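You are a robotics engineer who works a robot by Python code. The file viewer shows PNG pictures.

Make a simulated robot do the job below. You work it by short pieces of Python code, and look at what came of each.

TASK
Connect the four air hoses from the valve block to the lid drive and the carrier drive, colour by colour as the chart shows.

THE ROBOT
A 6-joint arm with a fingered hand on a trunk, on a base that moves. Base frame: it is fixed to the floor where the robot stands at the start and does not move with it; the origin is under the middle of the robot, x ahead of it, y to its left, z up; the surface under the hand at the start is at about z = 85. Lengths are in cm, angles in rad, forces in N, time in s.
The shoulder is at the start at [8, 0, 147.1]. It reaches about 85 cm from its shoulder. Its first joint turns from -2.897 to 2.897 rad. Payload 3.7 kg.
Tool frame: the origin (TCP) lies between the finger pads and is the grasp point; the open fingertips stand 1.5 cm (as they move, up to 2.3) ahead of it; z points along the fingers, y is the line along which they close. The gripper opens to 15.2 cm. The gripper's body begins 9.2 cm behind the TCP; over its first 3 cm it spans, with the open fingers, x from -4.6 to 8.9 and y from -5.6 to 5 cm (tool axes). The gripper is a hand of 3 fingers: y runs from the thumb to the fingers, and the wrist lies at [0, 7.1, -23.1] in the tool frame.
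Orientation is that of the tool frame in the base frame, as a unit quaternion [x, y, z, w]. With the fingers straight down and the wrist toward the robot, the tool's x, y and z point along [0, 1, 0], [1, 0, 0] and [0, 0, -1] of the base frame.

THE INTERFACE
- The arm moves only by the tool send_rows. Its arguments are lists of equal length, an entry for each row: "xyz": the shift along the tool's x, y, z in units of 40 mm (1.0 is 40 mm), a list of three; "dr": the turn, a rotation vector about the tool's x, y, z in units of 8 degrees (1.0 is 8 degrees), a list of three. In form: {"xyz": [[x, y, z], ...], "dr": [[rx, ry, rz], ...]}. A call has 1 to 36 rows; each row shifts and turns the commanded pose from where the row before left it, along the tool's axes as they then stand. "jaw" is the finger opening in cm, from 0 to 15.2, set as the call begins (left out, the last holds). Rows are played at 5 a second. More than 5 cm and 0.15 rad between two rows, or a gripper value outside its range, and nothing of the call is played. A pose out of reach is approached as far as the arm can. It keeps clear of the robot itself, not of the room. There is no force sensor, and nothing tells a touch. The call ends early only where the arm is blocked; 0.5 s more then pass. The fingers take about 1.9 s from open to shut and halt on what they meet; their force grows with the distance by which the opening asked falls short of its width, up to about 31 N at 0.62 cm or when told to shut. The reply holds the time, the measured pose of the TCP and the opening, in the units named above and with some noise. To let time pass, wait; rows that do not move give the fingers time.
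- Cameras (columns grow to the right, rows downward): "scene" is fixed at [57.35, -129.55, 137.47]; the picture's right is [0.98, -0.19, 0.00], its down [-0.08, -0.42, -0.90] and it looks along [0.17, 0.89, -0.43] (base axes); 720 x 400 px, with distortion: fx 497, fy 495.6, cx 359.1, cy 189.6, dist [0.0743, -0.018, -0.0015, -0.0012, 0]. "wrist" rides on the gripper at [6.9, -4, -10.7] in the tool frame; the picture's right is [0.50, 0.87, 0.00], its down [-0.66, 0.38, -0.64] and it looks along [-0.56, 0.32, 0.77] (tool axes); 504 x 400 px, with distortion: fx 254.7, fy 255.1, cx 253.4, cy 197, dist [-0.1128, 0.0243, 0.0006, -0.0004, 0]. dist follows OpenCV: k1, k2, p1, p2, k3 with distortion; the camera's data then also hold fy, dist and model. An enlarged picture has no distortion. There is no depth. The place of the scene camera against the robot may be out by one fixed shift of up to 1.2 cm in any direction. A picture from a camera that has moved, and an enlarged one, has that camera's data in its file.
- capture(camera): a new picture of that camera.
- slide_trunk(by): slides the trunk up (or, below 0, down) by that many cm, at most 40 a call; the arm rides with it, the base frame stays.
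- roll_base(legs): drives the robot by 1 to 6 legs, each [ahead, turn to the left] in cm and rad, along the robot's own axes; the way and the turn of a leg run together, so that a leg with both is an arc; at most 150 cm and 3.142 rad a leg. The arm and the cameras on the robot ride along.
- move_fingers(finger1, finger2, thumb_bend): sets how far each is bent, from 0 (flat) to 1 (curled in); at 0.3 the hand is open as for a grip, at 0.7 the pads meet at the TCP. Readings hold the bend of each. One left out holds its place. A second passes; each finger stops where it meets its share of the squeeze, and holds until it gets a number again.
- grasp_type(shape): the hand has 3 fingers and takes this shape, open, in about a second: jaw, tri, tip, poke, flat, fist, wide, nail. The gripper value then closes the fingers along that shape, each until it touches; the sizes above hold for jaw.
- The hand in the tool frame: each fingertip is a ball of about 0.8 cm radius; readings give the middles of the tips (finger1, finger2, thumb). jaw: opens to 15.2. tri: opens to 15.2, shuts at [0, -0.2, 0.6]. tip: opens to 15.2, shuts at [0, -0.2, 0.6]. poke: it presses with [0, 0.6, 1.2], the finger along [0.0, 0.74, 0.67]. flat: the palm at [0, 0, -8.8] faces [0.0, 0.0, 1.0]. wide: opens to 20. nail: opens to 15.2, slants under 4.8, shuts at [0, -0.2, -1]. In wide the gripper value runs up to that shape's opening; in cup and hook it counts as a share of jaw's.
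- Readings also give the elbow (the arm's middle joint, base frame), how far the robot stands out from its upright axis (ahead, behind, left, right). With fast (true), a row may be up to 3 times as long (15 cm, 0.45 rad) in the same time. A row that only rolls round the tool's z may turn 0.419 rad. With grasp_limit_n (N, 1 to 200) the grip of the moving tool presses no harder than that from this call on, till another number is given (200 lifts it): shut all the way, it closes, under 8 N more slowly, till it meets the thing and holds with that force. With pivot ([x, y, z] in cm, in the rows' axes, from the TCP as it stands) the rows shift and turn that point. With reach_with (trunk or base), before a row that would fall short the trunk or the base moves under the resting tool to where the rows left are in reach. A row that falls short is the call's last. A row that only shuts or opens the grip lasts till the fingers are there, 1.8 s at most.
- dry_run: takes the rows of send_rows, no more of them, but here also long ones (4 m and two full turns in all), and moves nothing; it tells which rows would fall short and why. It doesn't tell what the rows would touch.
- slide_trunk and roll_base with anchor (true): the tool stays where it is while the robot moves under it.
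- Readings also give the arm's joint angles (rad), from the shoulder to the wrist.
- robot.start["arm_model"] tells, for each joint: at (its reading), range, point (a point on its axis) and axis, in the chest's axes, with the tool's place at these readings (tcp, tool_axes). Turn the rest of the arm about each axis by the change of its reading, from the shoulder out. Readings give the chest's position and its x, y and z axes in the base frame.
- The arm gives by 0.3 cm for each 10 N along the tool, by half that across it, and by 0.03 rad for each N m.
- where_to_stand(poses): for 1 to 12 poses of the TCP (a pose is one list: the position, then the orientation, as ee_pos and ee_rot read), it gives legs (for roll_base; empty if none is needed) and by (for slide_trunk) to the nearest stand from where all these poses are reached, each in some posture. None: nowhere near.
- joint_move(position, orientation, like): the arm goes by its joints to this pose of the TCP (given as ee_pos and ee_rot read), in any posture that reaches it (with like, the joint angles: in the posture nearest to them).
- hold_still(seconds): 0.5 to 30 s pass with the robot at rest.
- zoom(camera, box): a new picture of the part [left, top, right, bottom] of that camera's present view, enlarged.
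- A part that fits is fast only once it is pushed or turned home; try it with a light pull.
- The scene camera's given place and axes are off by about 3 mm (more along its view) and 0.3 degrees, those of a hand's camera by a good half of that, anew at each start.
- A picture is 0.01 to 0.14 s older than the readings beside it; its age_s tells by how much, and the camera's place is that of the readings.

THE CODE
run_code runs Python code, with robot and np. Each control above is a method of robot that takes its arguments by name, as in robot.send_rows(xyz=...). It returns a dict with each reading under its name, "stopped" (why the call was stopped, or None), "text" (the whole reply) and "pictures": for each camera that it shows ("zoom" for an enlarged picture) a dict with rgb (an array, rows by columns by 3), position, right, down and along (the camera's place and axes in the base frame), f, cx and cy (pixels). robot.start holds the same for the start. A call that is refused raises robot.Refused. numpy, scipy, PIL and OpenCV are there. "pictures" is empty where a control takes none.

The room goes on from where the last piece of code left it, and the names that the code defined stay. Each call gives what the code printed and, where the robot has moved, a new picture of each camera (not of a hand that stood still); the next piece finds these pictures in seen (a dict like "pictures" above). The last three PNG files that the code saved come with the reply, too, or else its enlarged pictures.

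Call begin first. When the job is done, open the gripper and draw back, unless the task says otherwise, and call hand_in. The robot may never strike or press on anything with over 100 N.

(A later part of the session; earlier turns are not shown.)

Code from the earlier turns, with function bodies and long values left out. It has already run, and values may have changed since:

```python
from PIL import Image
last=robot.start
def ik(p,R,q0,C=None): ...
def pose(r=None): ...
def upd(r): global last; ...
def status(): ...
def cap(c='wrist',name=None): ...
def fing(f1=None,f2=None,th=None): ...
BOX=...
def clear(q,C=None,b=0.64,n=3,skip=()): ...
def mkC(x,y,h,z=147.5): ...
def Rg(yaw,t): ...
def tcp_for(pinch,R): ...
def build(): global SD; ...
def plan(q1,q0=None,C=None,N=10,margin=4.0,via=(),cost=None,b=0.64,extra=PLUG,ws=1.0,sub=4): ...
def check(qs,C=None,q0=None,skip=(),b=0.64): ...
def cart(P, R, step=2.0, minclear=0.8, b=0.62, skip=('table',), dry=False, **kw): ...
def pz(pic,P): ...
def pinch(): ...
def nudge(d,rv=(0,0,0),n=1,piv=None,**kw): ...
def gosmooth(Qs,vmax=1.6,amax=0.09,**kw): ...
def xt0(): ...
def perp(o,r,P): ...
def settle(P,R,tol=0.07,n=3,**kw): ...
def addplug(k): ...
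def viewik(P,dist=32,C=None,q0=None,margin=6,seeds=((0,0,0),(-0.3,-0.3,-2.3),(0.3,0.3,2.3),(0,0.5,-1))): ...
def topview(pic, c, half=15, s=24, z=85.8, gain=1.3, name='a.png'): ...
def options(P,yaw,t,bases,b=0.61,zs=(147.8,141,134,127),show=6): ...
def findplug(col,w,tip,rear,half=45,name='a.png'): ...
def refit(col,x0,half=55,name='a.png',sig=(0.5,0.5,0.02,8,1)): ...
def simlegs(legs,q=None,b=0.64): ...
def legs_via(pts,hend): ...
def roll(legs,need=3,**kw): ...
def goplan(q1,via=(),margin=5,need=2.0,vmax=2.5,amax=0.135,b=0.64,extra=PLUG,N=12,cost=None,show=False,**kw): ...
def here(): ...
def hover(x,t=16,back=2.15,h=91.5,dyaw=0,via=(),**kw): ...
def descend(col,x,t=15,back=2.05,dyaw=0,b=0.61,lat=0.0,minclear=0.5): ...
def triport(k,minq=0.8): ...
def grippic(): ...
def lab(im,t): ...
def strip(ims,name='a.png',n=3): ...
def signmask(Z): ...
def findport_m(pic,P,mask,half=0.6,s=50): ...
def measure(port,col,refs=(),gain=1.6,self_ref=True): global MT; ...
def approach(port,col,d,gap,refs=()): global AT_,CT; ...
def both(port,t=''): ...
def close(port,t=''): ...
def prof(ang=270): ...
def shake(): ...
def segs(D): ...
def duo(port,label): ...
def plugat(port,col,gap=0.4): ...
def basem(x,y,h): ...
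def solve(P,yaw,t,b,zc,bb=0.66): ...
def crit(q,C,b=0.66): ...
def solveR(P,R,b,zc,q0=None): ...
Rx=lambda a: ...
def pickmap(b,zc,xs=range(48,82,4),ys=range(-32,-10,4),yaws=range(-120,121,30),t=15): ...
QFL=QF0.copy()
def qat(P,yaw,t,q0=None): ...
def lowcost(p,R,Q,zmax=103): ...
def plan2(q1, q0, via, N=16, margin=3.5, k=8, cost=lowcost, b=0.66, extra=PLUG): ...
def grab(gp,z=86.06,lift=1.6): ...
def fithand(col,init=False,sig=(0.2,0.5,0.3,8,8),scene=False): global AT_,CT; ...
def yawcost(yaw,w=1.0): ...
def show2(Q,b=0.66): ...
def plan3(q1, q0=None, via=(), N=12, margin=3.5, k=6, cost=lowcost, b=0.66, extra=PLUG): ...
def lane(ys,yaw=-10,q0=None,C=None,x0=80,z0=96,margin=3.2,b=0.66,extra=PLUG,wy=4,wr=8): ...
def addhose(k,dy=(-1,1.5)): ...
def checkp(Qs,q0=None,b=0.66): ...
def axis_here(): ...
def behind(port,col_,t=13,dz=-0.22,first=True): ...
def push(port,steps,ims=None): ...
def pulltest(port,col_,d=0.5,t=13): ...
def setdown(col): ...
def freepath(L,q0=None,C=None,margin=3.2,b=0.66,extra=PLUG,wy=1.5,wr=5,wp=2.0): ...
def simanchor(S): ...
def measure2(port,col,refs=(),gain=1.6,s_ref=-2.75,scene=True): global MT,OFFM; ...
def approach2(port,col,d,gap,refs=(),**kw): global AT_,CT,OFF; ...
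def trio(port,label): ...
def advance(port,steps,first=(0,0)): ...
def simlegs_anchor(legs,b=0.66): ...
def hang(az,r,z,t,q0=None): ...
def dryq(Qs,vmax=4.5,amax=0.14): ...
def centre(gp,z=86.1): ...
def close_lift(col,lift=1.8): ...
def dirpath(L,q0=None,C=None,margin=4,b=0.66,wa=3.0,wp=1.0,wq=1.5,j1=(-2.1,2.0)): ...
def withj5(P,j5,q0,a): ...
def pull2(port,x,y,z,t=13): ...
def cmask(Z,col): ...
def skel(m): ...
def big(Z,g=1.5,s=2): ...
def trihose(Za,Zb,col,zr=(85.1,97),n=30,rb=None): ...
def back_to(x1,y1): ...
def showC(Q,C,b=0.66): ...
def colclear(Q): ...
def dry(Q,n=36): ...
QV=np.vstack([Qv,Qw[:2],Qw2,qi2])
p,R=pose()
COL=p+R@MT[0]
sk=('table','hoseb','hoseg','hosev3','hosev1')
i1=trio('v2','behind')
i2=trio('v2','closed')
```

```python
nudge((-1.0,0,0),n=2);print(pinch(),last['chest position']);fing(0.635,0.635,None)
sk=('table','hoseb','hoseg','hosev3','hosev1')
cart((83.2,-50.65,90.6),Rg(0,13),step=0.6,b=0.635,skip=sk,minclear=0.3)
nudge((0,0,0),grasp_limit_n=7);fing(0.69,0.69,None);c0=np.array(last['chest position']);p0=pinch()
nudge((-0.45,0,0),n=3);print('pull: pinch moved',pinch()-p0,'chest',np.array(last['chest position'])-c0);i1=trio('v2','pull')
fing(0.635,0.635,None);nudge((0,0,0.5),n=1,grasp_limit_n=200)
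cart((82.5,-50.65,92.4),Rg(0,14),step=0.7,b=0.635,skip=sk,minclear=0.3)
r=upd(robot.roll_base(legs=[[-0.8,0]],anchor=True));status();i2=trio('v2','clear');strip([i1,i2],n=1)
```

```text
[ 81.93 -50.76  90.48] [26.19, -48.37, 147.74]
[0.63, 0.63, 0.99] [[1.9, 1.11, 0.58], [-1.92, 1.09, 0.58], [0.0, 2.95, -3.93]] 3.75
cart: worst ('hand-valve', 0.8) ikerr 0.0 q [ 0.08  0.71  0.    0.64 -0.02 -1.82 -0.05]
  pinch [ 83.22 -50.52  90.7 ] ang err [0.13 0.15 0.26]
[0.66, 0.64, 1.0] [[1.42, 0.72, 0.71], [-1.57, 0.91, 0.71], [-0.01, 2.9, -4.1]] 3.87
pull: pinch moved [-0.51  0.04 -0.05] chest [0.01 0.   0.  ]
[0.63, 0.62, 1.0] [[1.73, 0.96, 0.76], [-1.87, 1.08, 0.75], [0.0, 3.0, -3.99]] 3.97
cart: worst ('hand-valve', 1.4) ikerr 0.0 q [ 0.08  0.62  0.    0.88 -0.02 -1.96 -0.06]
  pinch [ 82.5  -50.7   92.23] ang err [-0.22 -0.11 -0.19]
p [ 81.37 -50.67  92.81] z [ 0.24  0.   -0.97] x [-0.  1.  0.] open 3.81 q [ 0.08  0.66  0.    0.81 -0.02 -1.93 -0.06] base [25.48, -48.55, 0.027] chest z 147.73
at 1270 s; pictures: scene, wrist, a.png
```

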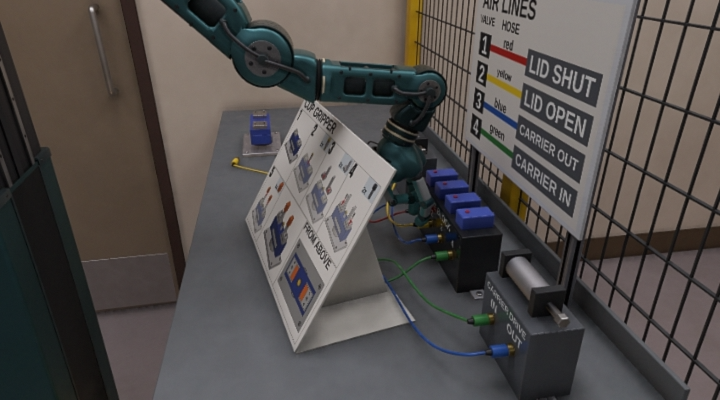

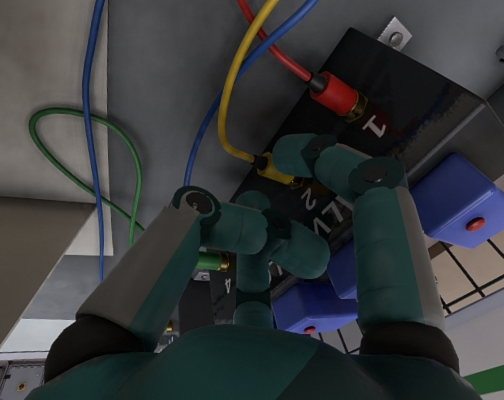

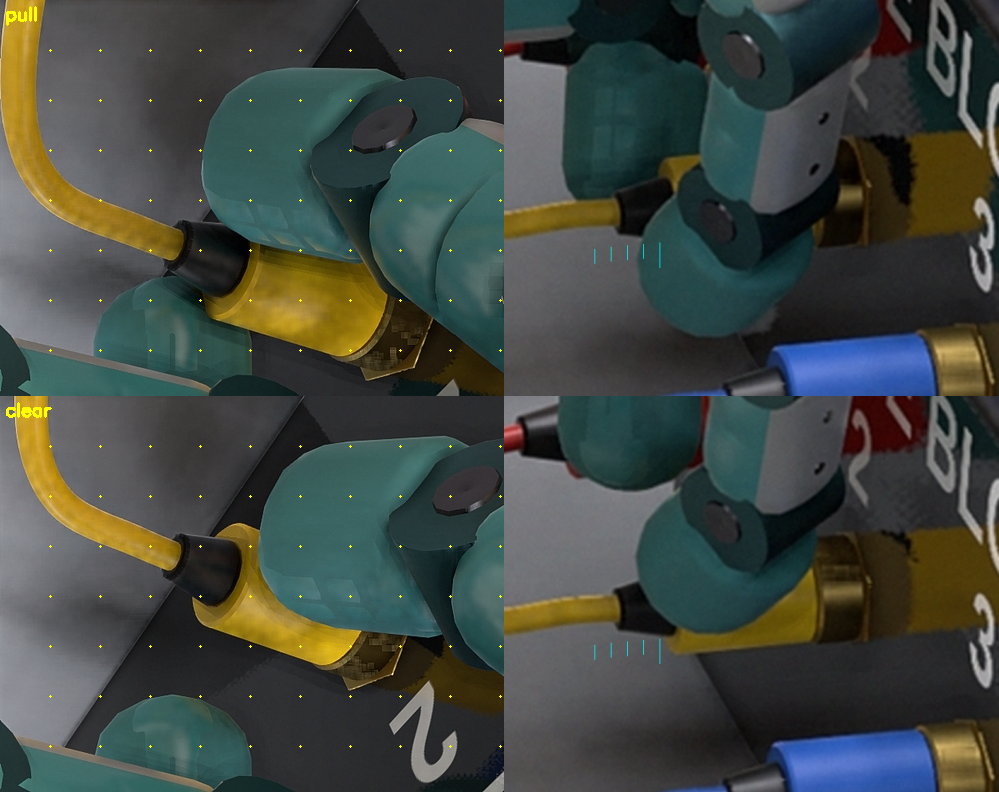

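```python
addplug('v2');cart((82.2,-50.5,94.0),Rg(0,17),step=0.7,b=0.635,skip=sk,minclear=0.3);fing(0.66,0.66,None)
Qo=QV[[5,4,3,2,1]];check(Qo,b=0.66,skip=('table',))
gosmooth(Qo[:4],vmax=1.3,amax=0.07);W4=cap('wrist');Image.fromarray(W4['rgb']).save('a.png')
gosmooth(Qo[4:],vmax=1.3,amax=0.07)
```

```text
cart: worst ('hand-plugv2', 1.1) ikerr 0.0 q [ 0.07  0.58  0.    1.02 -0.02 -2.   -0.05]
  pinch [ 82.16 -50.34  93.86] ang err [-0.3  -0.42 -0.21]
[0.66, 0.66, 1.0] [[1.36, 0.84, 0.61], [-1.4, 0.71, 0.63], [0.0, 3.0, -3.99]] 3.79
min clear [('arm-sign', 1.7), ('hand-plugv2', 1.8), ('hand-sign', 1.8), ('hand-valve', 2.3), ('hand-plugv1', 2.6)]
24 rows
p [ 80.65 -35.76 106.63] z [ 0.71 -0.29 -0.64] x [ 0.36  0.93 -0.01] open 3.8 q [-0.44  0.34  0.    1.75 -0.15 -1.98  0.77] base [25.47, -48.55, 0.027] chest z 147.67
13 rows
p [ 77.88 -30.1  111.24] z [ 0.82 -0.32 -0.48] x [0.38 0.93 0.01] open 3.8 q [-0.67  0.32  0.    1.86 -0.35 -1.97  0.92] base [25.47, -48.55, 0.027] chest z 147.67
at 1280 s; pictures: scene, wrist, a.png
```

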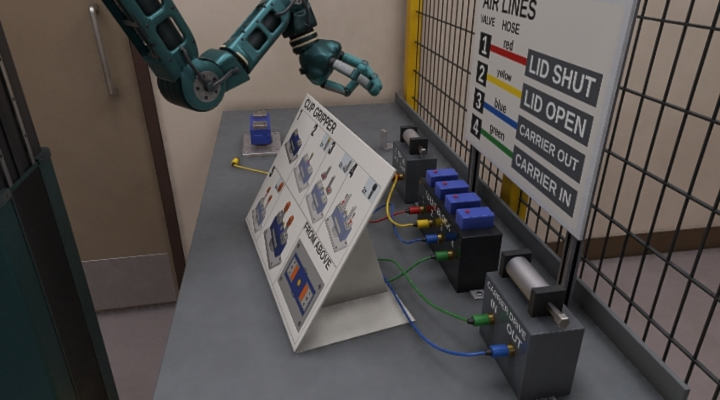

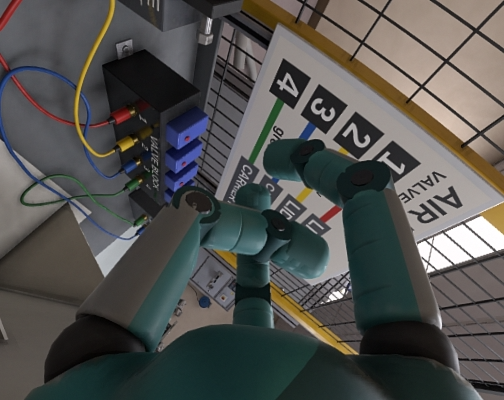

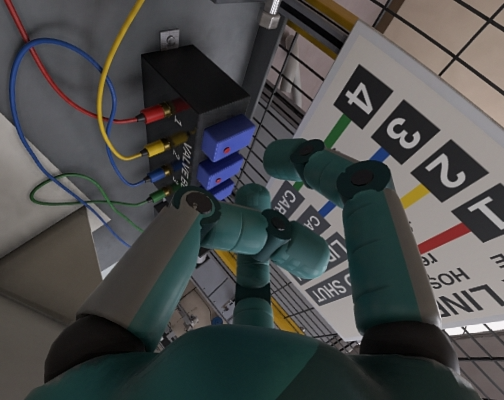

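```python
Qo=freepath([((75,-25,110),-12),((71,-19,107),-5),((69,-16.5,106),5)],wp=1.0,margin=4);show2(Qo);m=check(Qo,b=0.66,skip=('table',))
if m>2.5:
    gosmooth(Qo,vmax=1.8,amax=0.1);W5=cap('wrist');topview(W5,(72,-22),half=18,s=22,z=85.3,name='b.png')
```

```text
[-0.78  0.28  0.    1.89 -0.28 -1.98  0.88] [ 75. -25. 110.] yaw/pitch -12 43 roll 0.01 [('hand-sign', 4.5), ('arm-sign', 9.2)]
[-0.89  0.29  0.    1.82 -0.17 -1.98  0.89] [ 71. -19. 107.] yaw/pitch -4 36 roll 0.01 [('hand-sign', 7.3), ('hand-lever', 8.9)]
[-0.93  0.29  0.    1.81 -0.13 -1.98  0.83] [ 69.  -16.5 106. ] yaw/pitch 3 34 roll 0.01 [('hand-lever', 7.6), ('hand-sign', 9.0)]
min clear [('hand-sign', 3.6), ('hand-lever', 7.6), ('arm-sign', 7.9), ('hand-wbox', 11.2), ('hand-lidc', 12.6)]
16 rows
p [ 67.98 -16.75 105.87] z [ 0.76  0.06 -0.65] x [-0.07  1.    0.01] open 3.8 q [-0.93  0.28  0.    1.82 -0.13 -1.99  0.83] base [25.47, -48.55, 0.027] chest z 147.67
at 1284 s; pictures: scene, wrist, b.png
```

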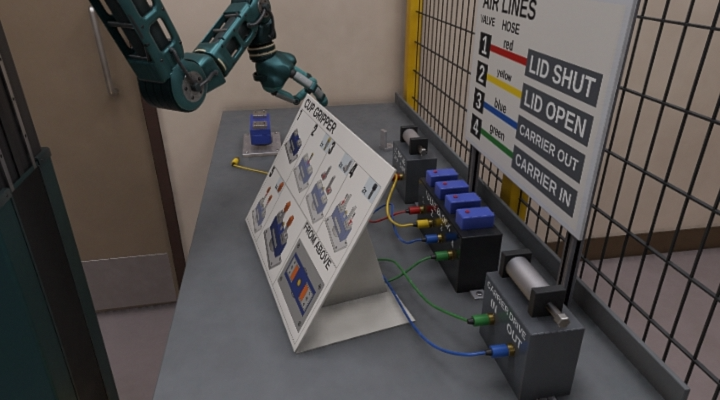

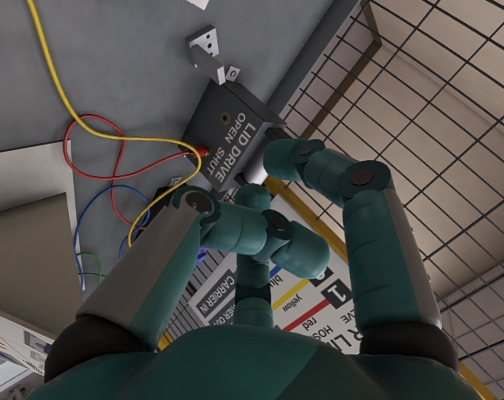

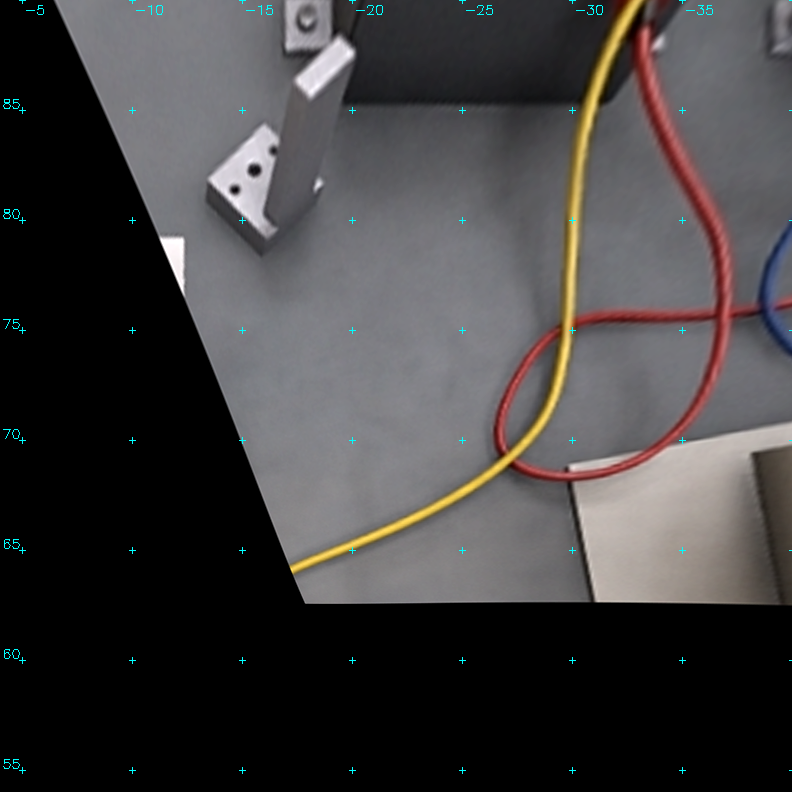

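```python
BOX['hosey']=((72,82),(-50,-26.5),(85,92));build()
skk=('table','hosey','hosels')
for zc in (147.8,145):
 for sy in (-6,-12,-18):
  for sx in (33,34.5,36,37.5):
    C=mkC(sx-8,sy,0,zc);o=[]
    for P,t in (((80.5,-22.6,92.5),14),((81.2,-22.6,91.3),13),((83.6,-22.6,91.3),13),((82.3,-22.6,90.2),12)):
        R=Rg(0,t);q,e=ik(tcp_for(P,R),R,[0.3,0.6,0,0.8,0,-1.9,0],C);c=clear(q,C,0.66,8,skk);c=[a for a in c if a[0] not in('hand-lid','hand-plugls','hand-brk','hand-lidc')][0];o.append(f'{q[3]:.2f} {q[5]:.2f} {c[0]} {c[1]} e{e:.1f}')
    print(zc,sx,sy,'|'.join(o))
```

```text
147.8 33 -6 0.64 -1.82 hand-lever 5.8 e0.0|0.24 -1.59 hand-lever 5.6 e0.2|0.24 -1.55 hand-lever 5.3 e1.6|0.24 -1.55 hand-wbox 5.2 e1.5
147.8 34.5 -6 0.81 -1.90 hand-lever 5.8 e0.0|0.58 -1.78 hand-lever 5.7 e0.0|0.24 -1.58 hand-lever 5.6 e0.7|0.24 -1.57 hand-wbox 5.3 e0.6
147.8 36 -6 0.94 -1.96 hand-lever 5.8 e0.0|0.76 -1.87 hand-lever 5.7 e0.0|0.39 -1.68 hand-lever 5.9 e0.0|0.42 -1.69 hand-wbox 5.5 e0.0
147.8 37.5 -6 1.04 -2.00 hand-lever 5.8 e0.0|0.90 -1.93 hand-lever 5.7 e0.0|0.66 -1.82 hand-lever 5.9 e0.0|0.68 -1.82 hand-wbox 5.5 e0.0
147.8 33 -12 0.83 -1.92 hand-lever 5.8 e0.0|0.61 -1.81 hand-lever 5.7 e0.0|0.24 -1.59 hand-lever 5.7 e0.7|0.24 -1.59 hand-wbox 5.4 e0.6
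147.8 34.5 -12 0.96 -1.98 hand-lever 5.8 e0.0|0.79 -1.90 hand-lever 5.7 e0.0|0.43 -1.72 hand-lever 5.9 e0.0|0.47 -1.73 hand-wbox 5.5 e0.0
147.8 36 -12 1.04 -2.01 hand-lever 5.8 e0.4|0.92 -1.96 hand-lever 5.7 e0.0|0.69 -1.85 hand-lever 5.9 e0.0|0.70 -1.85 hand-wbox 5.5 e0.0
147.8 37.5 -12 1.11 -2.01 hand-lever 5.9 e1.2|1.03 -2.01 hand-lever 5.7 e0.0|0.85 -1.92 hand-lever 5.9 e0.0|0.85 -1.92 hand-wbox 5.5 e0.0
147.8 33 -18 0.91 -1.97 hand-lever 5.8 e0.0|0.73 -1.88 hand-lever 5.7 e0.0|0.24 -1.61 hand-lever 5.9 e0.1|0.24 -1.61 hand-wbox 5.5 e0.0
147.8 34.5 -18 1.01 -2.01 hand-lever 5.8 e0.3|0.88 -1.95 hand-lever 5.7 e0.0|0.61 -1.82 hand-lever 5.9 e0.0|0.63 -1.82 hand-wbox 5.5 e0.0
147.8 36 -18 1.07 -2.01 hand-lever 5.8 e1.2|1.00 -2.00 hand-lever 5.7 e0.0|0.79 -1.91 hand-lever 5.9 e0.0|0.81 -1.91 hand-wbox 5.5 e0.0
147.8 37.5 -18 1.16 -2.01 hand-wbox 5.6 e1.9|1.06 -2.01 hand-wbox 5.6 e0.7|0.93 -1.97 hand-lever 5.9 e0.0|0.94 -1.97 hand-wbox 5.5 e0.0
145 33 -6 0.83 -1.97 hand-lever 5.8 e0.0|0.62 -1.86 hand-lever 5.7 e0.0|0.24 -1.63 hand-lever 5.7 e0.6|0.24 -1.63 hand-wbox 5.3 e0.5
145 34.5 -6 0.93 -2.01 hand-lever 5.9 e0.3|0.80 -1.94 hand-lever 5.7 e0.0|0.46 -1.77 hand-lever 5.9 e0.0|0.50 -1.79 hand-wbox 5.5 e0.0
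145 36 -6 0.98 -2.01 hand-lever 6.1 e1.2|0.93 -2.00 hand-lever 5.7 e0.0|0.70 -1.89 hand-lever 5.9 e0.0|0.72 -1.90 hand-wbox 5.5 e0.0
145 37.5 -6 1.05 -2.01 hand-wbox 5.9 e2.0|0.98 -2.01 hand-wbox 5.8 e0.8|0.85 -1.97 hand-lever 5.9 e0.0|0.87 -1.97 hand-wbox 5.5 e0.0
145 33 -12 0.91 -2.01 hand-lever 5.9 e0.7|0.82 -1.97 hand-lever 5.7 e0.0|0.48 -1.80 hand-lever 5.9 e0.0|0.53 -1.82 hand-wbox 5.5 e0.0
145 34.5 -12 0.95 -2.01 hand-lever 6.1 e1.7|0.91 -2.01 hand-lever 5.8 e0.4|0.72 -1.92 hand-lever 5.9 e0.0|0.74 -1.93 hand-wbox 5.5 e0.0
145 36 -12 1.03 -2.01 hand-wbox 5.5 e2.6|0.95 -2.01 hand-wbox 5.5 e1.3|0.87 -1.99 hand-lever 5.9 e0.0|0.89 -2.00 hand-wbox 5.5 e0.0
145 37.5 -12 1.16 -2.01 hand-wbox 4.7 e3.4|1.03 -2.01 hand-wbox 4.9 e2.2|0.93 -2.01 arm-lidc 5.6 e0.8|0.94 -2.01 hand-wbox 5.2 e0.7
145 33 -18 0.91 -2.01 arm-sign 5.8 e1.5|0.89 -2.01 hand-lever 5.7 e0.2|0.64 -1.89 hand-lever 5.9 e0.0|0.67 -1.90 hand-wbox 5.5 e0.0
145 34.5 -18 0.97 -2.01 arm-sign 5.4 e2.5|0.92 -2.01 arm-sign 5.5 e1.2|0.82 -1.98 hand-lever 5.9 e0.0|0.84 -1.98 hand-wbox 5.5 e0.0
145 36 -18 1.10 -2.01 hand-wbox 4.7 e3.4|0.97 -2.01 hand-wbox 4.9 e2.1|0.90 -2.01 arm-lidc 5.8 e0.6|0.91 -2.01 hand-wbox 5.2 e0.6
145 37.5 -18 1.26 -2.01 hand-wbox 3.9 e4.1|1.08 -2.01 hand-wbox 4.2 e3.0|0.93 -2.01 arm-lidc 4.8 e1.5|0.96 -2.01 arm-lidc 4.6 e1.5
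at 1284 s; pictures: none, as the robot has not moved
```

```python
for yw in (50,70,90):
    print(yw);options((45.6,-2.8,86.1),yw,15,[(12,-12,0),(15,-12,0),(18,-12,0),(21,-12,0)],zs=(147.8,),show=4)
Qf=plan(QFL,margin=5,N=10,b=0.66);m=check(Qf[1:],b=0.66)
if m>3:
    Qf[:,5]=np.maximum(Qf[:,5],-1.995);gosmooth(Qf[1:],vmax=2.5,amax=0.135)
x0,y0,h0=last['robot x, y, heading'];d1=(21.2-x0)/np.cos(h0);y1=y0+d1*np.sin(h0);a=np.arctan2(y1+12,21.2-17)
L=[[float(d1),0.],[0.,float(a-h0)],[-float(np.hypot(y1+12,4.2)),0.],[0.,float(-a)]];print(L,simlegs(L))
```

```text
50
   (12, -12, 0, 147.8) [-0.34 -0.07  0.    1.66 -0.24 -1.96 -0.58] 0.04 [('hand-fixp', 6.2), ('hand-fix', 8.9)]
   (21, -12, 0, 147.8) [-0.49 -0.31  0.    1.87 -0.17 -1.97 -0.41] 0.04 [('hand-fixp', 6.2), ('hand-fix', 8.9)]
   (15, -12, 0, 147.8) [-0.38 -0.15  0.    1.74 -0.22 -1.97 -0.54] 0.04 [('hand-fixp', 6.2), ('hand-fix', 8.9)]
   (18, -12, 0, 147.8) [-0.43 -0.23  0.    1.81 -0.2  -1.97 -0.48] 0.03 [('hand-fixp', 6.2), ('hand-fix', 8.9)]
70
   (12, -12, 0, 147.8) [-0.34 -0.07  0.    1.66 -0.35 -1.86 -0.94] 0.15 [('hand-fixp', 7.1), ('hand-fix', 9.5)]
   (15, -12, 0, 147.8) [-0.38 -0.15  0.    1.74 -0.34 -1.87 -0.9 ] 0.13 [('hand-fixp', 7.1), ('hand-fix', 9.5)]
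   (18, -12, 0, 147.8) [-0.43 -0.23  0.    1.81 -0.32 -1.88 -0.85] 0.13 [('hand-fixp', 7.1), ('hand-fix', 9.5)]
   (21, -12, 0, 147.8) [-0.49 -0.31  0.    1.87 -0.3  -1.89 -0.78] 0.12 [('hand-fixp', 7.1), ('hand-fix', 9.5)]
90
   (12, -12, 0, 147.8) [-0.34 -0.07  0.    1.66 -0.42 -1.73 -1.27] 0.28 [('hand-fixp', 6.1), ('hand-fix', 8.4)]
   (15, -12, 0, 147.8) [-0.38 -0.15  0.    1.74 -0.41 -1.74 -1.24] 0.26 [('hand-fixp', 6.1), ('hand-fix', 8.4)]
   (18, -12, 0, 147.8) [-0.43 -0.23  0.    1.81 -0.4  -1.76 -1.19] 0.25 [('hand-fixp', 6.1), ('hand-fix', 8.4)]
   (21, -12, 0, 147.8) [-0.49 -0.31  0.    1.87 -0.39 -1.77 -1.12] 0.24 [('hand-fixp', 6.1), ('hand-fix', 8.4)]
min clear [('hand-lever', 7.8), ('hand-sign', 9.3), ('hand-wbox', 12.0), ('arm-sign', 13.5), ('hand-hosey', 16.9)]
21 rows
p [ 62.36  -5.47 139.04] z [0.55 0.82 0.13] x [-0.83  0.56 -0.  ] open 3.79 q [-0.95  0.45  0.    2.45 -0.01 -1.89 -0.  ] base [25.47, -48.55, 0.027] chest z 147.67
end 17.0 -12.0 0.0 arm ('arm-sign', 17.9) column-table 4.5 base 12.6
[[-4.271556887901252, 0.0], [0.0, -1.483743776991947], [-36.90508834530526, 0.0], [0.0, 1.4567437769919471]] 4.459984451883535
at 1289 s; pictures: scene, wrist
```

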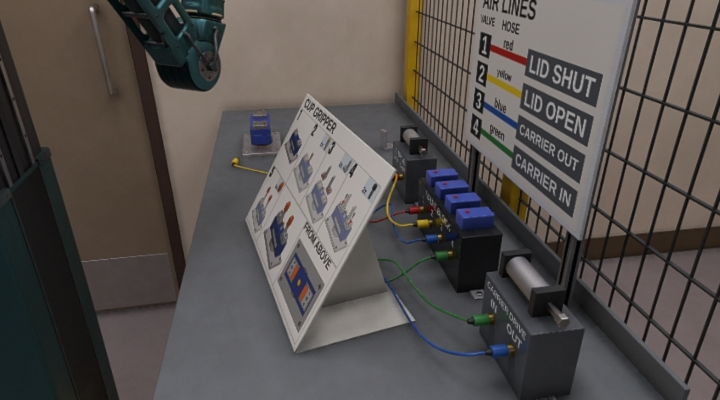

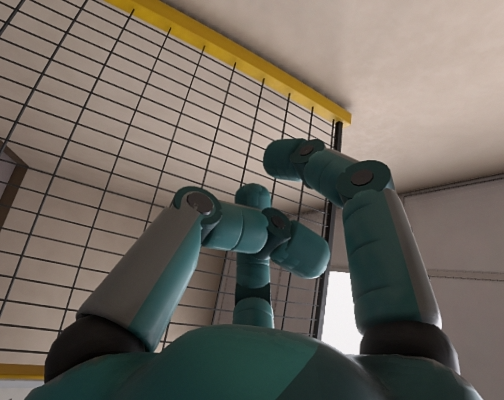

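```python
x0,y0,h0=last['robot x, y, heading'];d1=(21.2-x0)/np.cos(h0)
roll([[float(d1),0.]],need=2);L2=back_to(13,-12);print(L2);roll(L2,need=2)
x0,y0,h0=last['robot x, y, heading'];a=np.arctan2(-12-y0,28-x0);roll([[0.,float(a-h0)]],need=2)
```

```text
end 21.2 -48.7 0.027 arm ('arm-sign', 18.7) column-table 20.3 base 12.6
p [ 57.61  -5.54 139.08] z [0.55 0.82 0.13] x [-0.83  0.56 -0.01] open 3.8 q [-0.95  0.45  0.    2.45 -0.01 -1.89 -0.  ] base [21.46, -48.41, 0.026] chest z 147.65
[[0.0, -1.3684935998643348], [-37.379937132103365, 0.0]]
end 13.0 -12.0 -1.342 arm ('arm-sign', 17.6) column-table 5.0 base 13.7
p [ 62.33 -40.12 139.13] z [ 0.91 -0.4   0.13] x [ 0.4   0.92 -0.  ] open 3.79 q [-0.95  0.45  0.    2.45 -0.01 -1.89 -0.  ] base [13.17, -12.01, -1.359] chest z 147.93
end 13.2 -12.0 0.001 arm ('hand-wall', 20.1) column-table 13.6 base 35.0
p [ 51.43  29.77 139.06] z [0.58 0.8  0.13] x [-0.81  0.59 -0.  ] open 3.79 q [-0.96  0.45  0.    2.45 -0.01 -1.89 -0.  ] base [13.51, -11.45, -0.009] chest z 147.7
at 1300 s; pictures: scene, wrist
```

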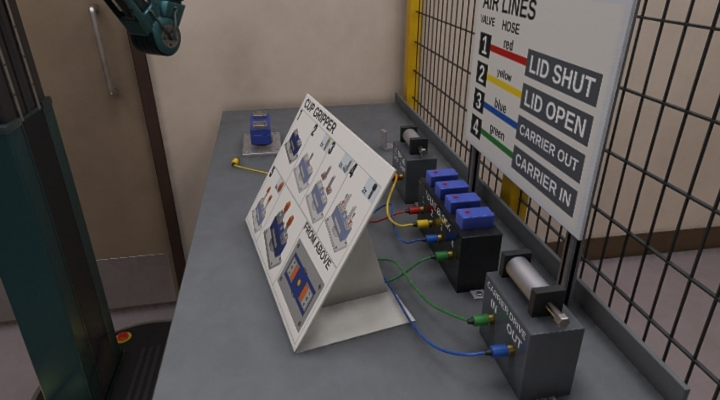

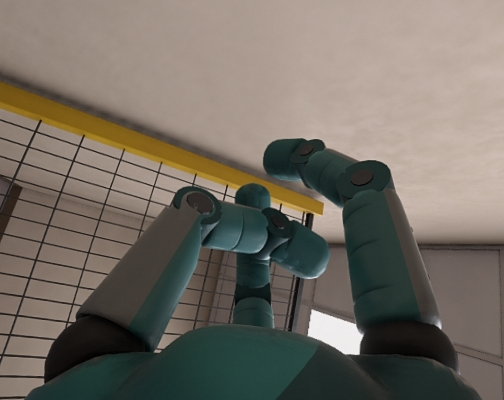

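```python
qv=viewik((70,28,86),dist=36)
goplan(qv,b=0.66,margin=6);W6=cap('wrist');topview(W6,(68,28),half=20,s=20,z=85.3,name='b.png')
```

```text
0.4 [-0.48  0.77  0.    1.11  0.87 -1.66  1.52] cam [ 69.  28. 122.] [('hand-fix', 13.9), ('hand-hold', 17.6)]
0.4 [-0.48  0.77  0.    1.11  0.87 -1.66  1.52] cam [ 69.  28. 122.] [('hand-fix', 13.9), ('hand-hold', 17.6)]
0.8 [-0.94  0.91  0.    0.82 -0.74 -1.19 -2.43] cam [ 69.  27. 122.] [('arm-wall', 15.3), ('hand-wall', 15.3)]
min clear [('hand-fix', 14.2), ('hand-hold', 17.7), ('hand-wall', 18.1), ('hand-pad1', 20.7), ('arm-fix', 22.1)]
24 rows
p [ 67.48  23.7  109.42] z [ 0.16  0.27 -0.95] x [0.8  0.53 0.28] open 3.79 q [-0.48  0.77  0.    1.11  0.87 -1.66  1.52] base [13.51, -11.45, -0.009] chest z 147.7
at 1306 s; pictures: scene, wrist, b.png
```

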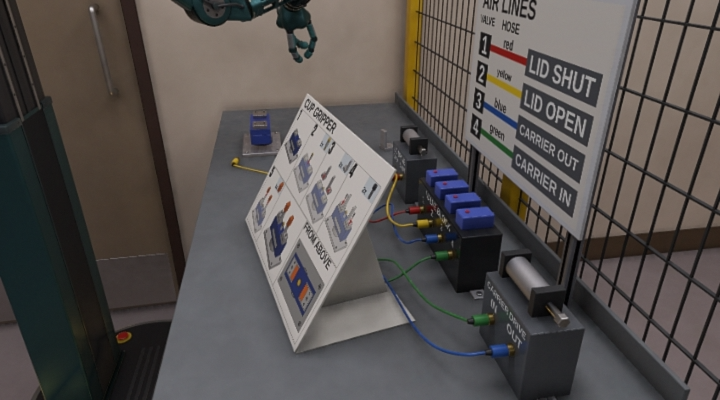

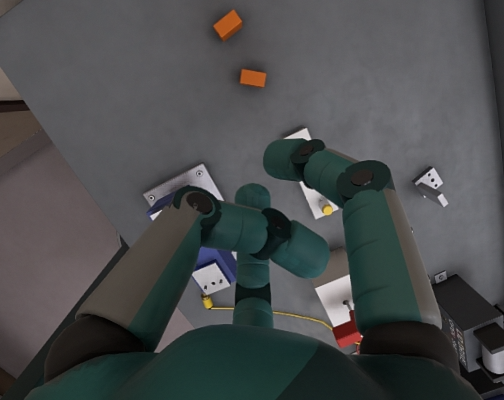

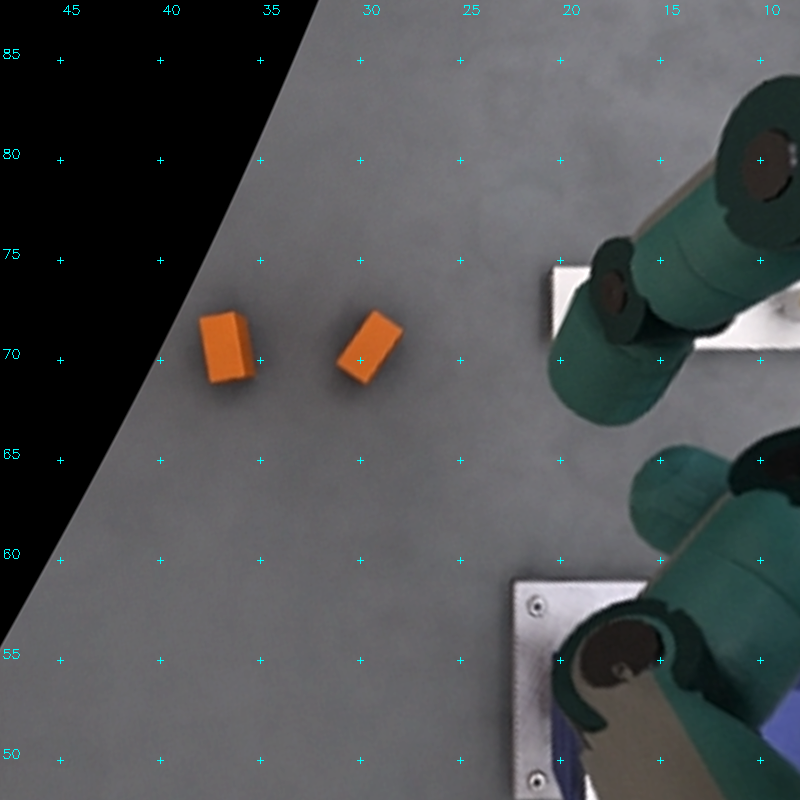

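```python
import glob
fs=sorted(glob.glob('*.png'));print(len(fs),fs[:12])
w=[f for f in fs if 'wrist' in f];print(len(w))
if w:
    im=Image.open(w[0]);print(w[0],im.info)
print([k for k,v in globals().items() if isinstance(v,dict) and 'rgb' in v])
```

```text
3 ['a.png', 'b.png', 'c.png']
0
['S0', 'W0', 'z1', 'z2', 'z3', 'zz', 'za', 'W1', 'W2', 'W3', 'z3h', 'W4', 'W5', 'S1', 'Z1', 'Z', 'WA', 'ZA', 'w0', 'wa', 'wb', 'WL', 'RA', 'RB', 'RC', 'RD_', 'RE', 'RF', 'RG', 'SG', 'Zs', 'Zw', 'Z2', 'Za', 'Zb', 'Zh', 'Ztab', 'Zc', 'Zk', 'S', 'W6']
at 1306 s; pictures: none, as the robot has not moved
```

```python
ims=[]
for k in ['S0','W0','z1','z2','z3','zz','za','z3h','S1','WA','ZA','w0','wa','wb','WL','RA','RB','RC','RD_','RE','RF','RG','SG','Zh','Ztab','Zc','W6']:
    pic=globals()[k]
    if 'position' not in pic:continue
    pic=dict(pic);
    for kk in ('position','right','down','along'):pic[kk]=np.array(pic[kk],float)
    P=np.array([70.6,29.6,86]);d=P-pic['position']
    if d@pic['along']<=0:continue
    u,v=pz(pic,P);H,W=pic['rgb'].shape[:2]
    if -20<u<W+20 and -20<v<H+20:
        print(k,pic['position'].round(0),round(u),round(v));ims.append(lab(topview(pic,(70,30),half=10,s=15,z=86,name=None),k))
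while len(ims)%5:ims.append(ims[0]*0)
Image.fromarray(np.vstack([np.hstack(ims[i:i+5]) for i in range(0,len(ims),5)])).save('a.png')
```

```text
S0 [  57. -130.  137.] 310 123
za [ 55.  -8. 127.] 162 159
S1 [  57. -130.  137.] 310 123
WL [ 70.  27. 127.] 246 105
SG [  57. -129.  138.] 664 -6
W6 [ 69.  28. 122.] 252 74
at 1306 s; pictures: a.png
```

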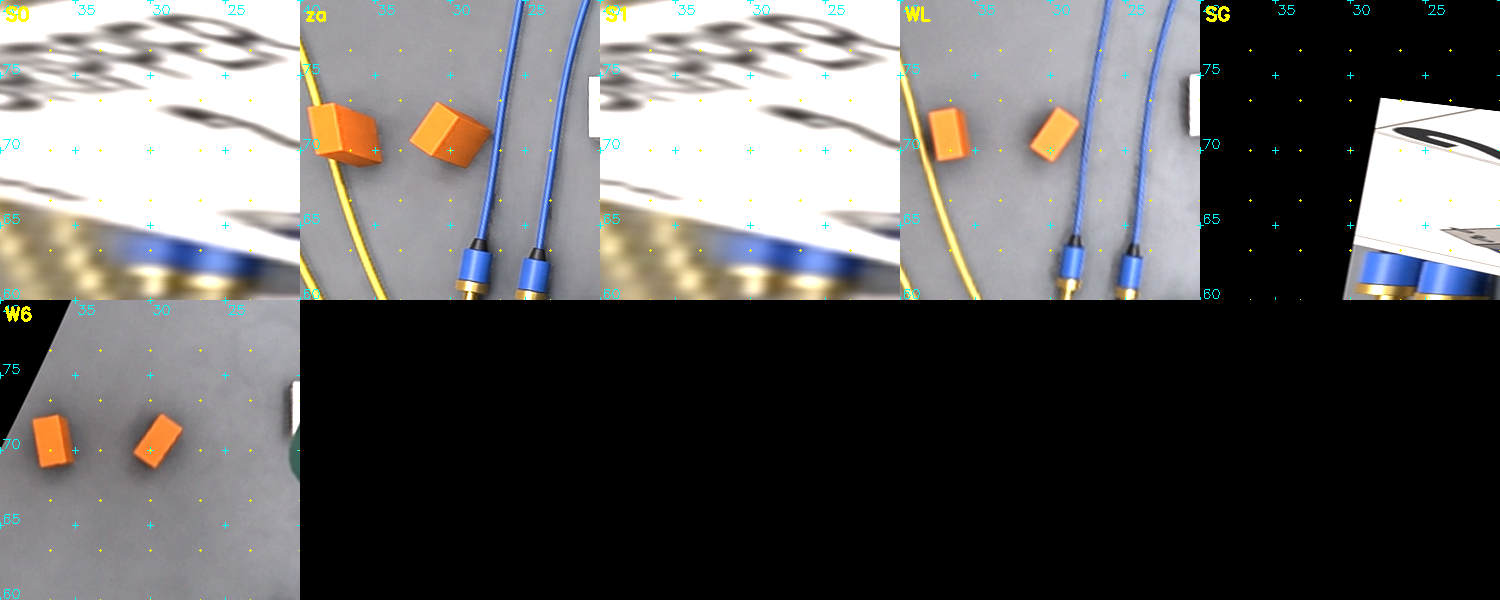

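```python
q1=qat((45.6,-3.5,92),72,15,[-0.34,-0.07,0,1.8,-0.35,-1.9,-0.94])
Qf=plan(q1,margin=6,N=12,b=0.66);m=check(Qf[1:],b=0.66,skip=('table',));Qf[:,5]=np.maximum(Qf[:,5],-1.995);show2(Qf[::3]);dry(Qf[1:])
```

```text
q [-0.32 -0.15  0.    1.95 -0.38 -2.01 -1.08] err 0.79 [('hand-fixp', 9.7), ('hand-fix', 10.3), ('hand-lever', 14.3)]
min clear [('hand-lever', 5.3), ('hand-wbox', 7.0), ('hand-fixp', 9.7), ('hand-fix', 10.3), ('hand-sign', 11.5)]
[-0.48  0.77  0.    1.11  0.87 -1.66  1.52] [ 68.2  23.2 108.7] yaw/pitch -50 -22 roll 0.29 [('hand-fix', 14.3), ('hand-hold', 17.8)]
[-0.38  0.58  0.    1.41  0.39 -1.74  1.01] [ 75.6   9.9 107. ] yaw/pitch -38 14 roll 0.4 [('hand-lever', 12.6), ('hand-wbox', 15.0)]
[-0.28  0.39  0.    1.71 -0.08 -1.82  0.51] [ 76.4  -3.4 109.3] yaw/pitch -18 41 roll 0.07 [('hand-lever', 6.3), ('hand-wbox', 13.1)]
[-0.19  0.16  0.    1.93 -0.52 -1.95  0.02] [ 68.3 -15.6 107.1] yaw/pitch 12 33 roll -0.43 [('hand-lever', 6.6), ('hand-wbox', 11.6)]
[-0.27 -0.09  0.    1.94 -0.48 -2.   -0.78] [52.7 -7.8 93.8] yaw/pitch 53 2 roll -0.25 [('hand-lever', 9.1), ('hand-wbox', 10.6)]
every row is in reach
fingertips at the last pose, as now bent (base frame): [[44.6, -3.2, 91.4], [47.3, -4.0, 91.5], [46.0, -2.8, 96.5]]
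at 1306 s; pictures: scene, wrist
```

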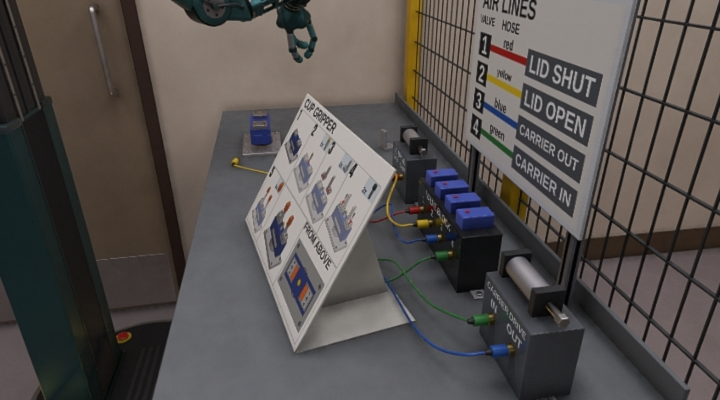

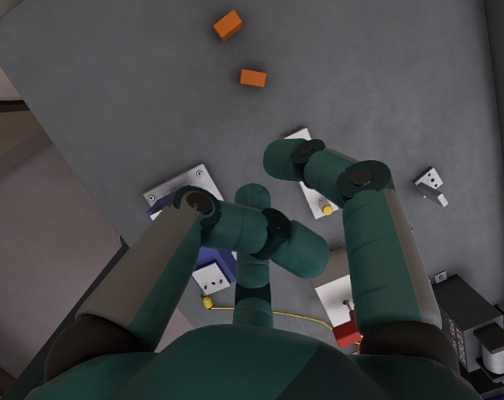

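```python
gosmooth(Qf[1:],vmax=2.2,amax=0.12);fing(0.61,0.61,None);W7=cap('wrist');topview(W7,(48,-3),half=9,s=40,z=85.75,name='b.png')
```

```text
41 rows
p [45.59 -4.66 91.9 ] z [ 0.1   0.26 -0.96] x [-0.96  0.29 -0.02] open 3.76 q [-0.32 -0.14  0.    1.95 -0.39 -2.   -1.08] base [13.51, -11.45, -0.009] chest z 147.7
[0.61, 0.61, 1.0] [[2.15, 1.33, 0.56], [-2.2, 1.19, 0.6], [0.0, 3.0, -3.99]] 3.88
at 1316 s; pictures: scene, wrist, b.png
```

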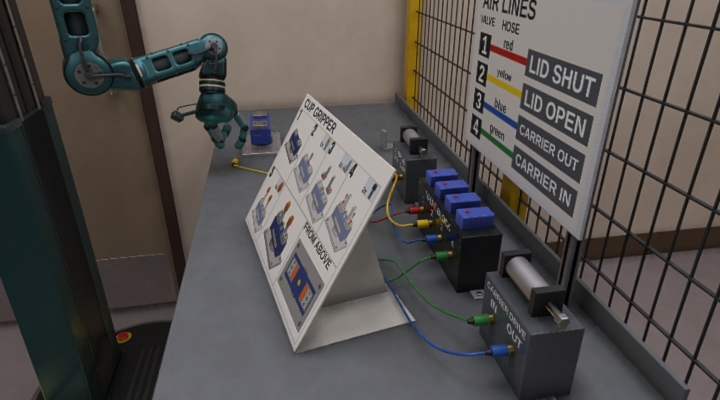

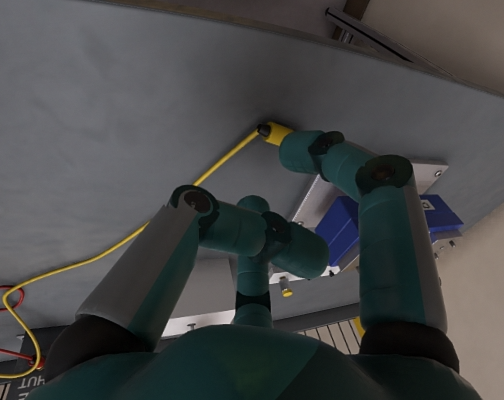

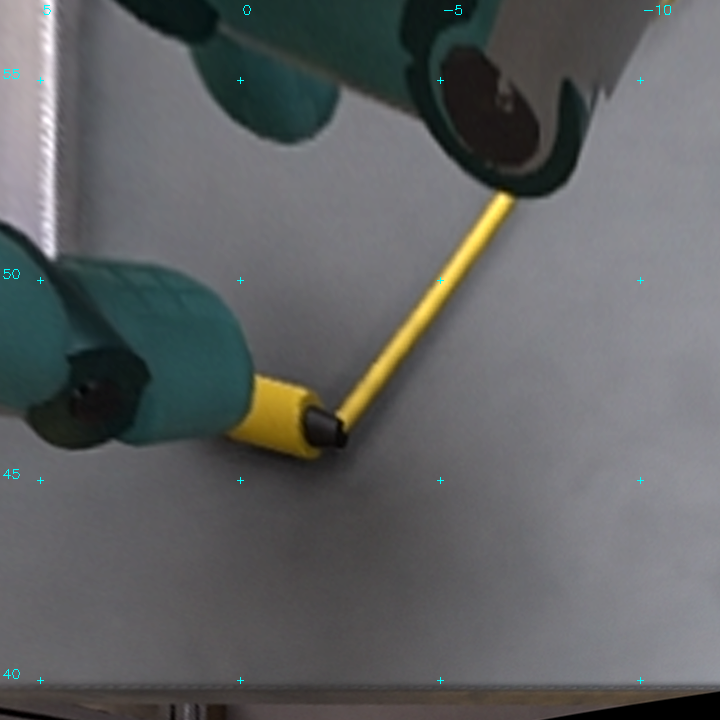

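```python
cart((46.3,-0.9,89.3),Rg(74,15),step=1.0,b=0.61,skip=('table',),minclear=2)
xa=refit('yellow',np.array([47.2,0.8,85.75,72,0]),50,'a.png',sig=(0.8,0.8,0.02,10,1))
```

```text
cart: worst ('hand-fixp', 5.9) ikerr 0.0 q [-0.42 -0.08  0.    1.8  -0.36 -1.98 -0.98]
  pinch [46.18 -0.9  89.26] ang err [ 0.08  0.33 -0.07]
plug [46.96  0.82 85.88 75.25  1.23] 331
at 1317 s; pictures: scene, wrist, a.png
```

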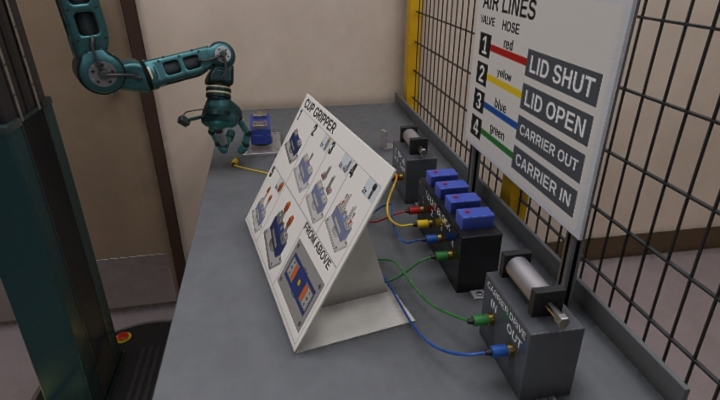

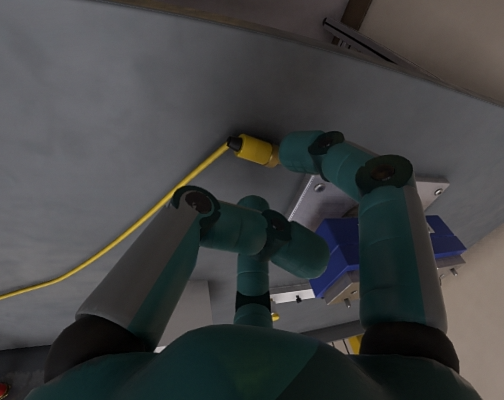

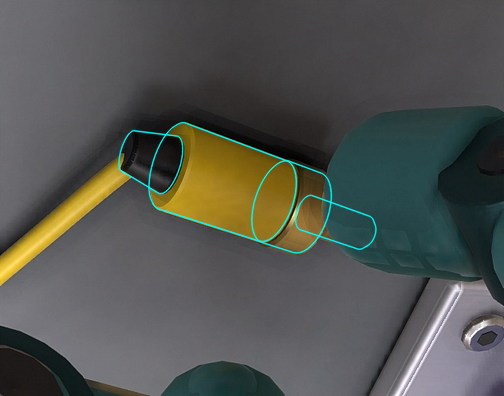

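```python
xa,gp=descend('yellow',xa,t=15,back=1.75,dyaw=5,b=0.615)
```

```text
[0.61, 0.61, 1.0] [[2.15, 1.33, 0.56], [-2.16, 1.34, 0.61], [0.0, 3.0, -3.99]] 3.88
cart: worst ('hand-fixp', 5.1) ikerr 0.0 q [-0.41 -0.07  0.    1.74 -0.38 -1.89 -1.07]
  pinch [46.66 -0.98 88.02] ang err [-0.02 -0.32 -0.3 ]
  settled [46.43 -0.8  88.17]
plug [46.97  0.81 85.88 75.5   1.17] 387
pinch [46.6  -0.92 86.3 ] want [46.54 -0.88 85.88] off [-0.06  0.04]
at 1321 s; pictures: scene, wrist, a.png
```

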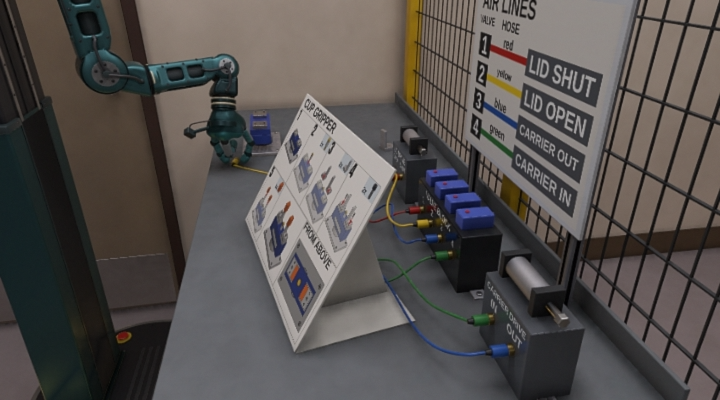

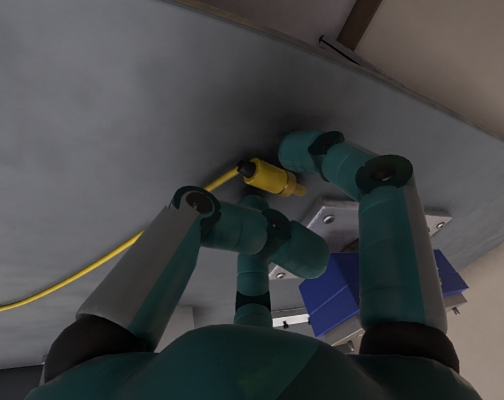

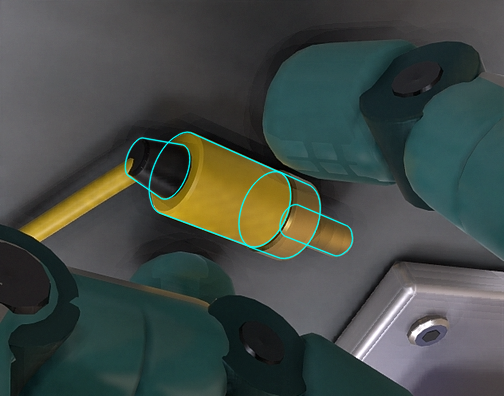

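```python
centre(gp,86.07);strip([lab(grippic(),'centred')],'a.png')
```

```text
[46.31 -0.78 86.08]
[0.64, 0.64, 1.0] [[1.7, 0.98, 0.59], [-1.66, 1.01, 0.59], [0.0, 3.0, -3.99]] 3.76
[0.64, 0.65, 1.0] [[1.7, 0.98, 0.59], [-1.62, 0.93, 0.64], [0.0, 3.0, -3.99]] 3.73
[0.65, 0.65, 1.0] [[1.68, 0.89, 0.62], [-1.53, 0.9, 0.66], [0.0, 3.0, -3.99]] 3.75
at 1325 s; pictures: scene, wrist, a.png
```

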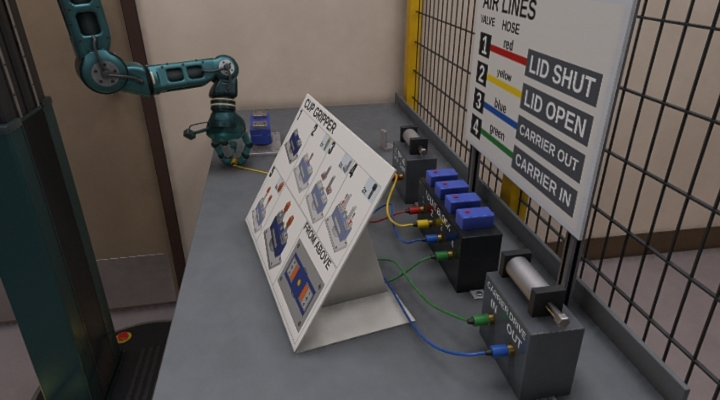

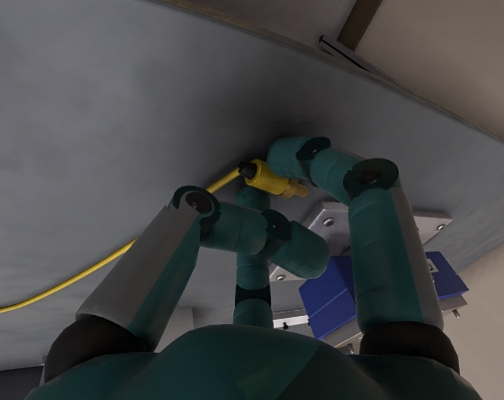

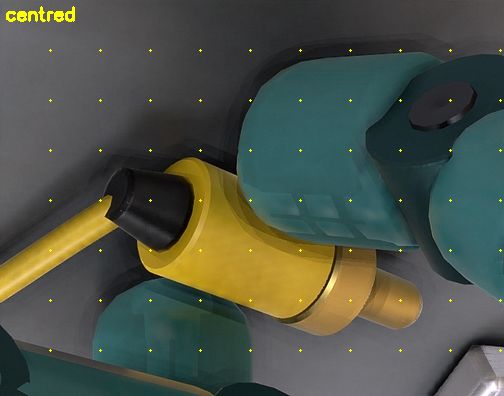

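```python
x=close_lift('yellow')
```

```text
[0.66, 0.67, 1.0] [[1.26, 0.87, 0.69], [-1.23, 0.71, 0.57], [0.0, 3.0, -3.99]] 3.83
[[1.3, 0.7, 0.65], [-1.25, 0.69, 0.66], [0.0, 3.0, -3.99]] [46.49 -0.87 87.8 ]
[[1.3, 0.7, 0.65], [-1.25, 0.69, 0.66], [0.0, 3.0, -3.99]]
in hand [-0.05  2.52  1.47 92.76 12.3 ] 252
tips [[1.3, 0.7, 0.65], [-1.25, 0.69, 0.66]]
at 1329 s; pictures: scene, wrist, b.png, a.png
```

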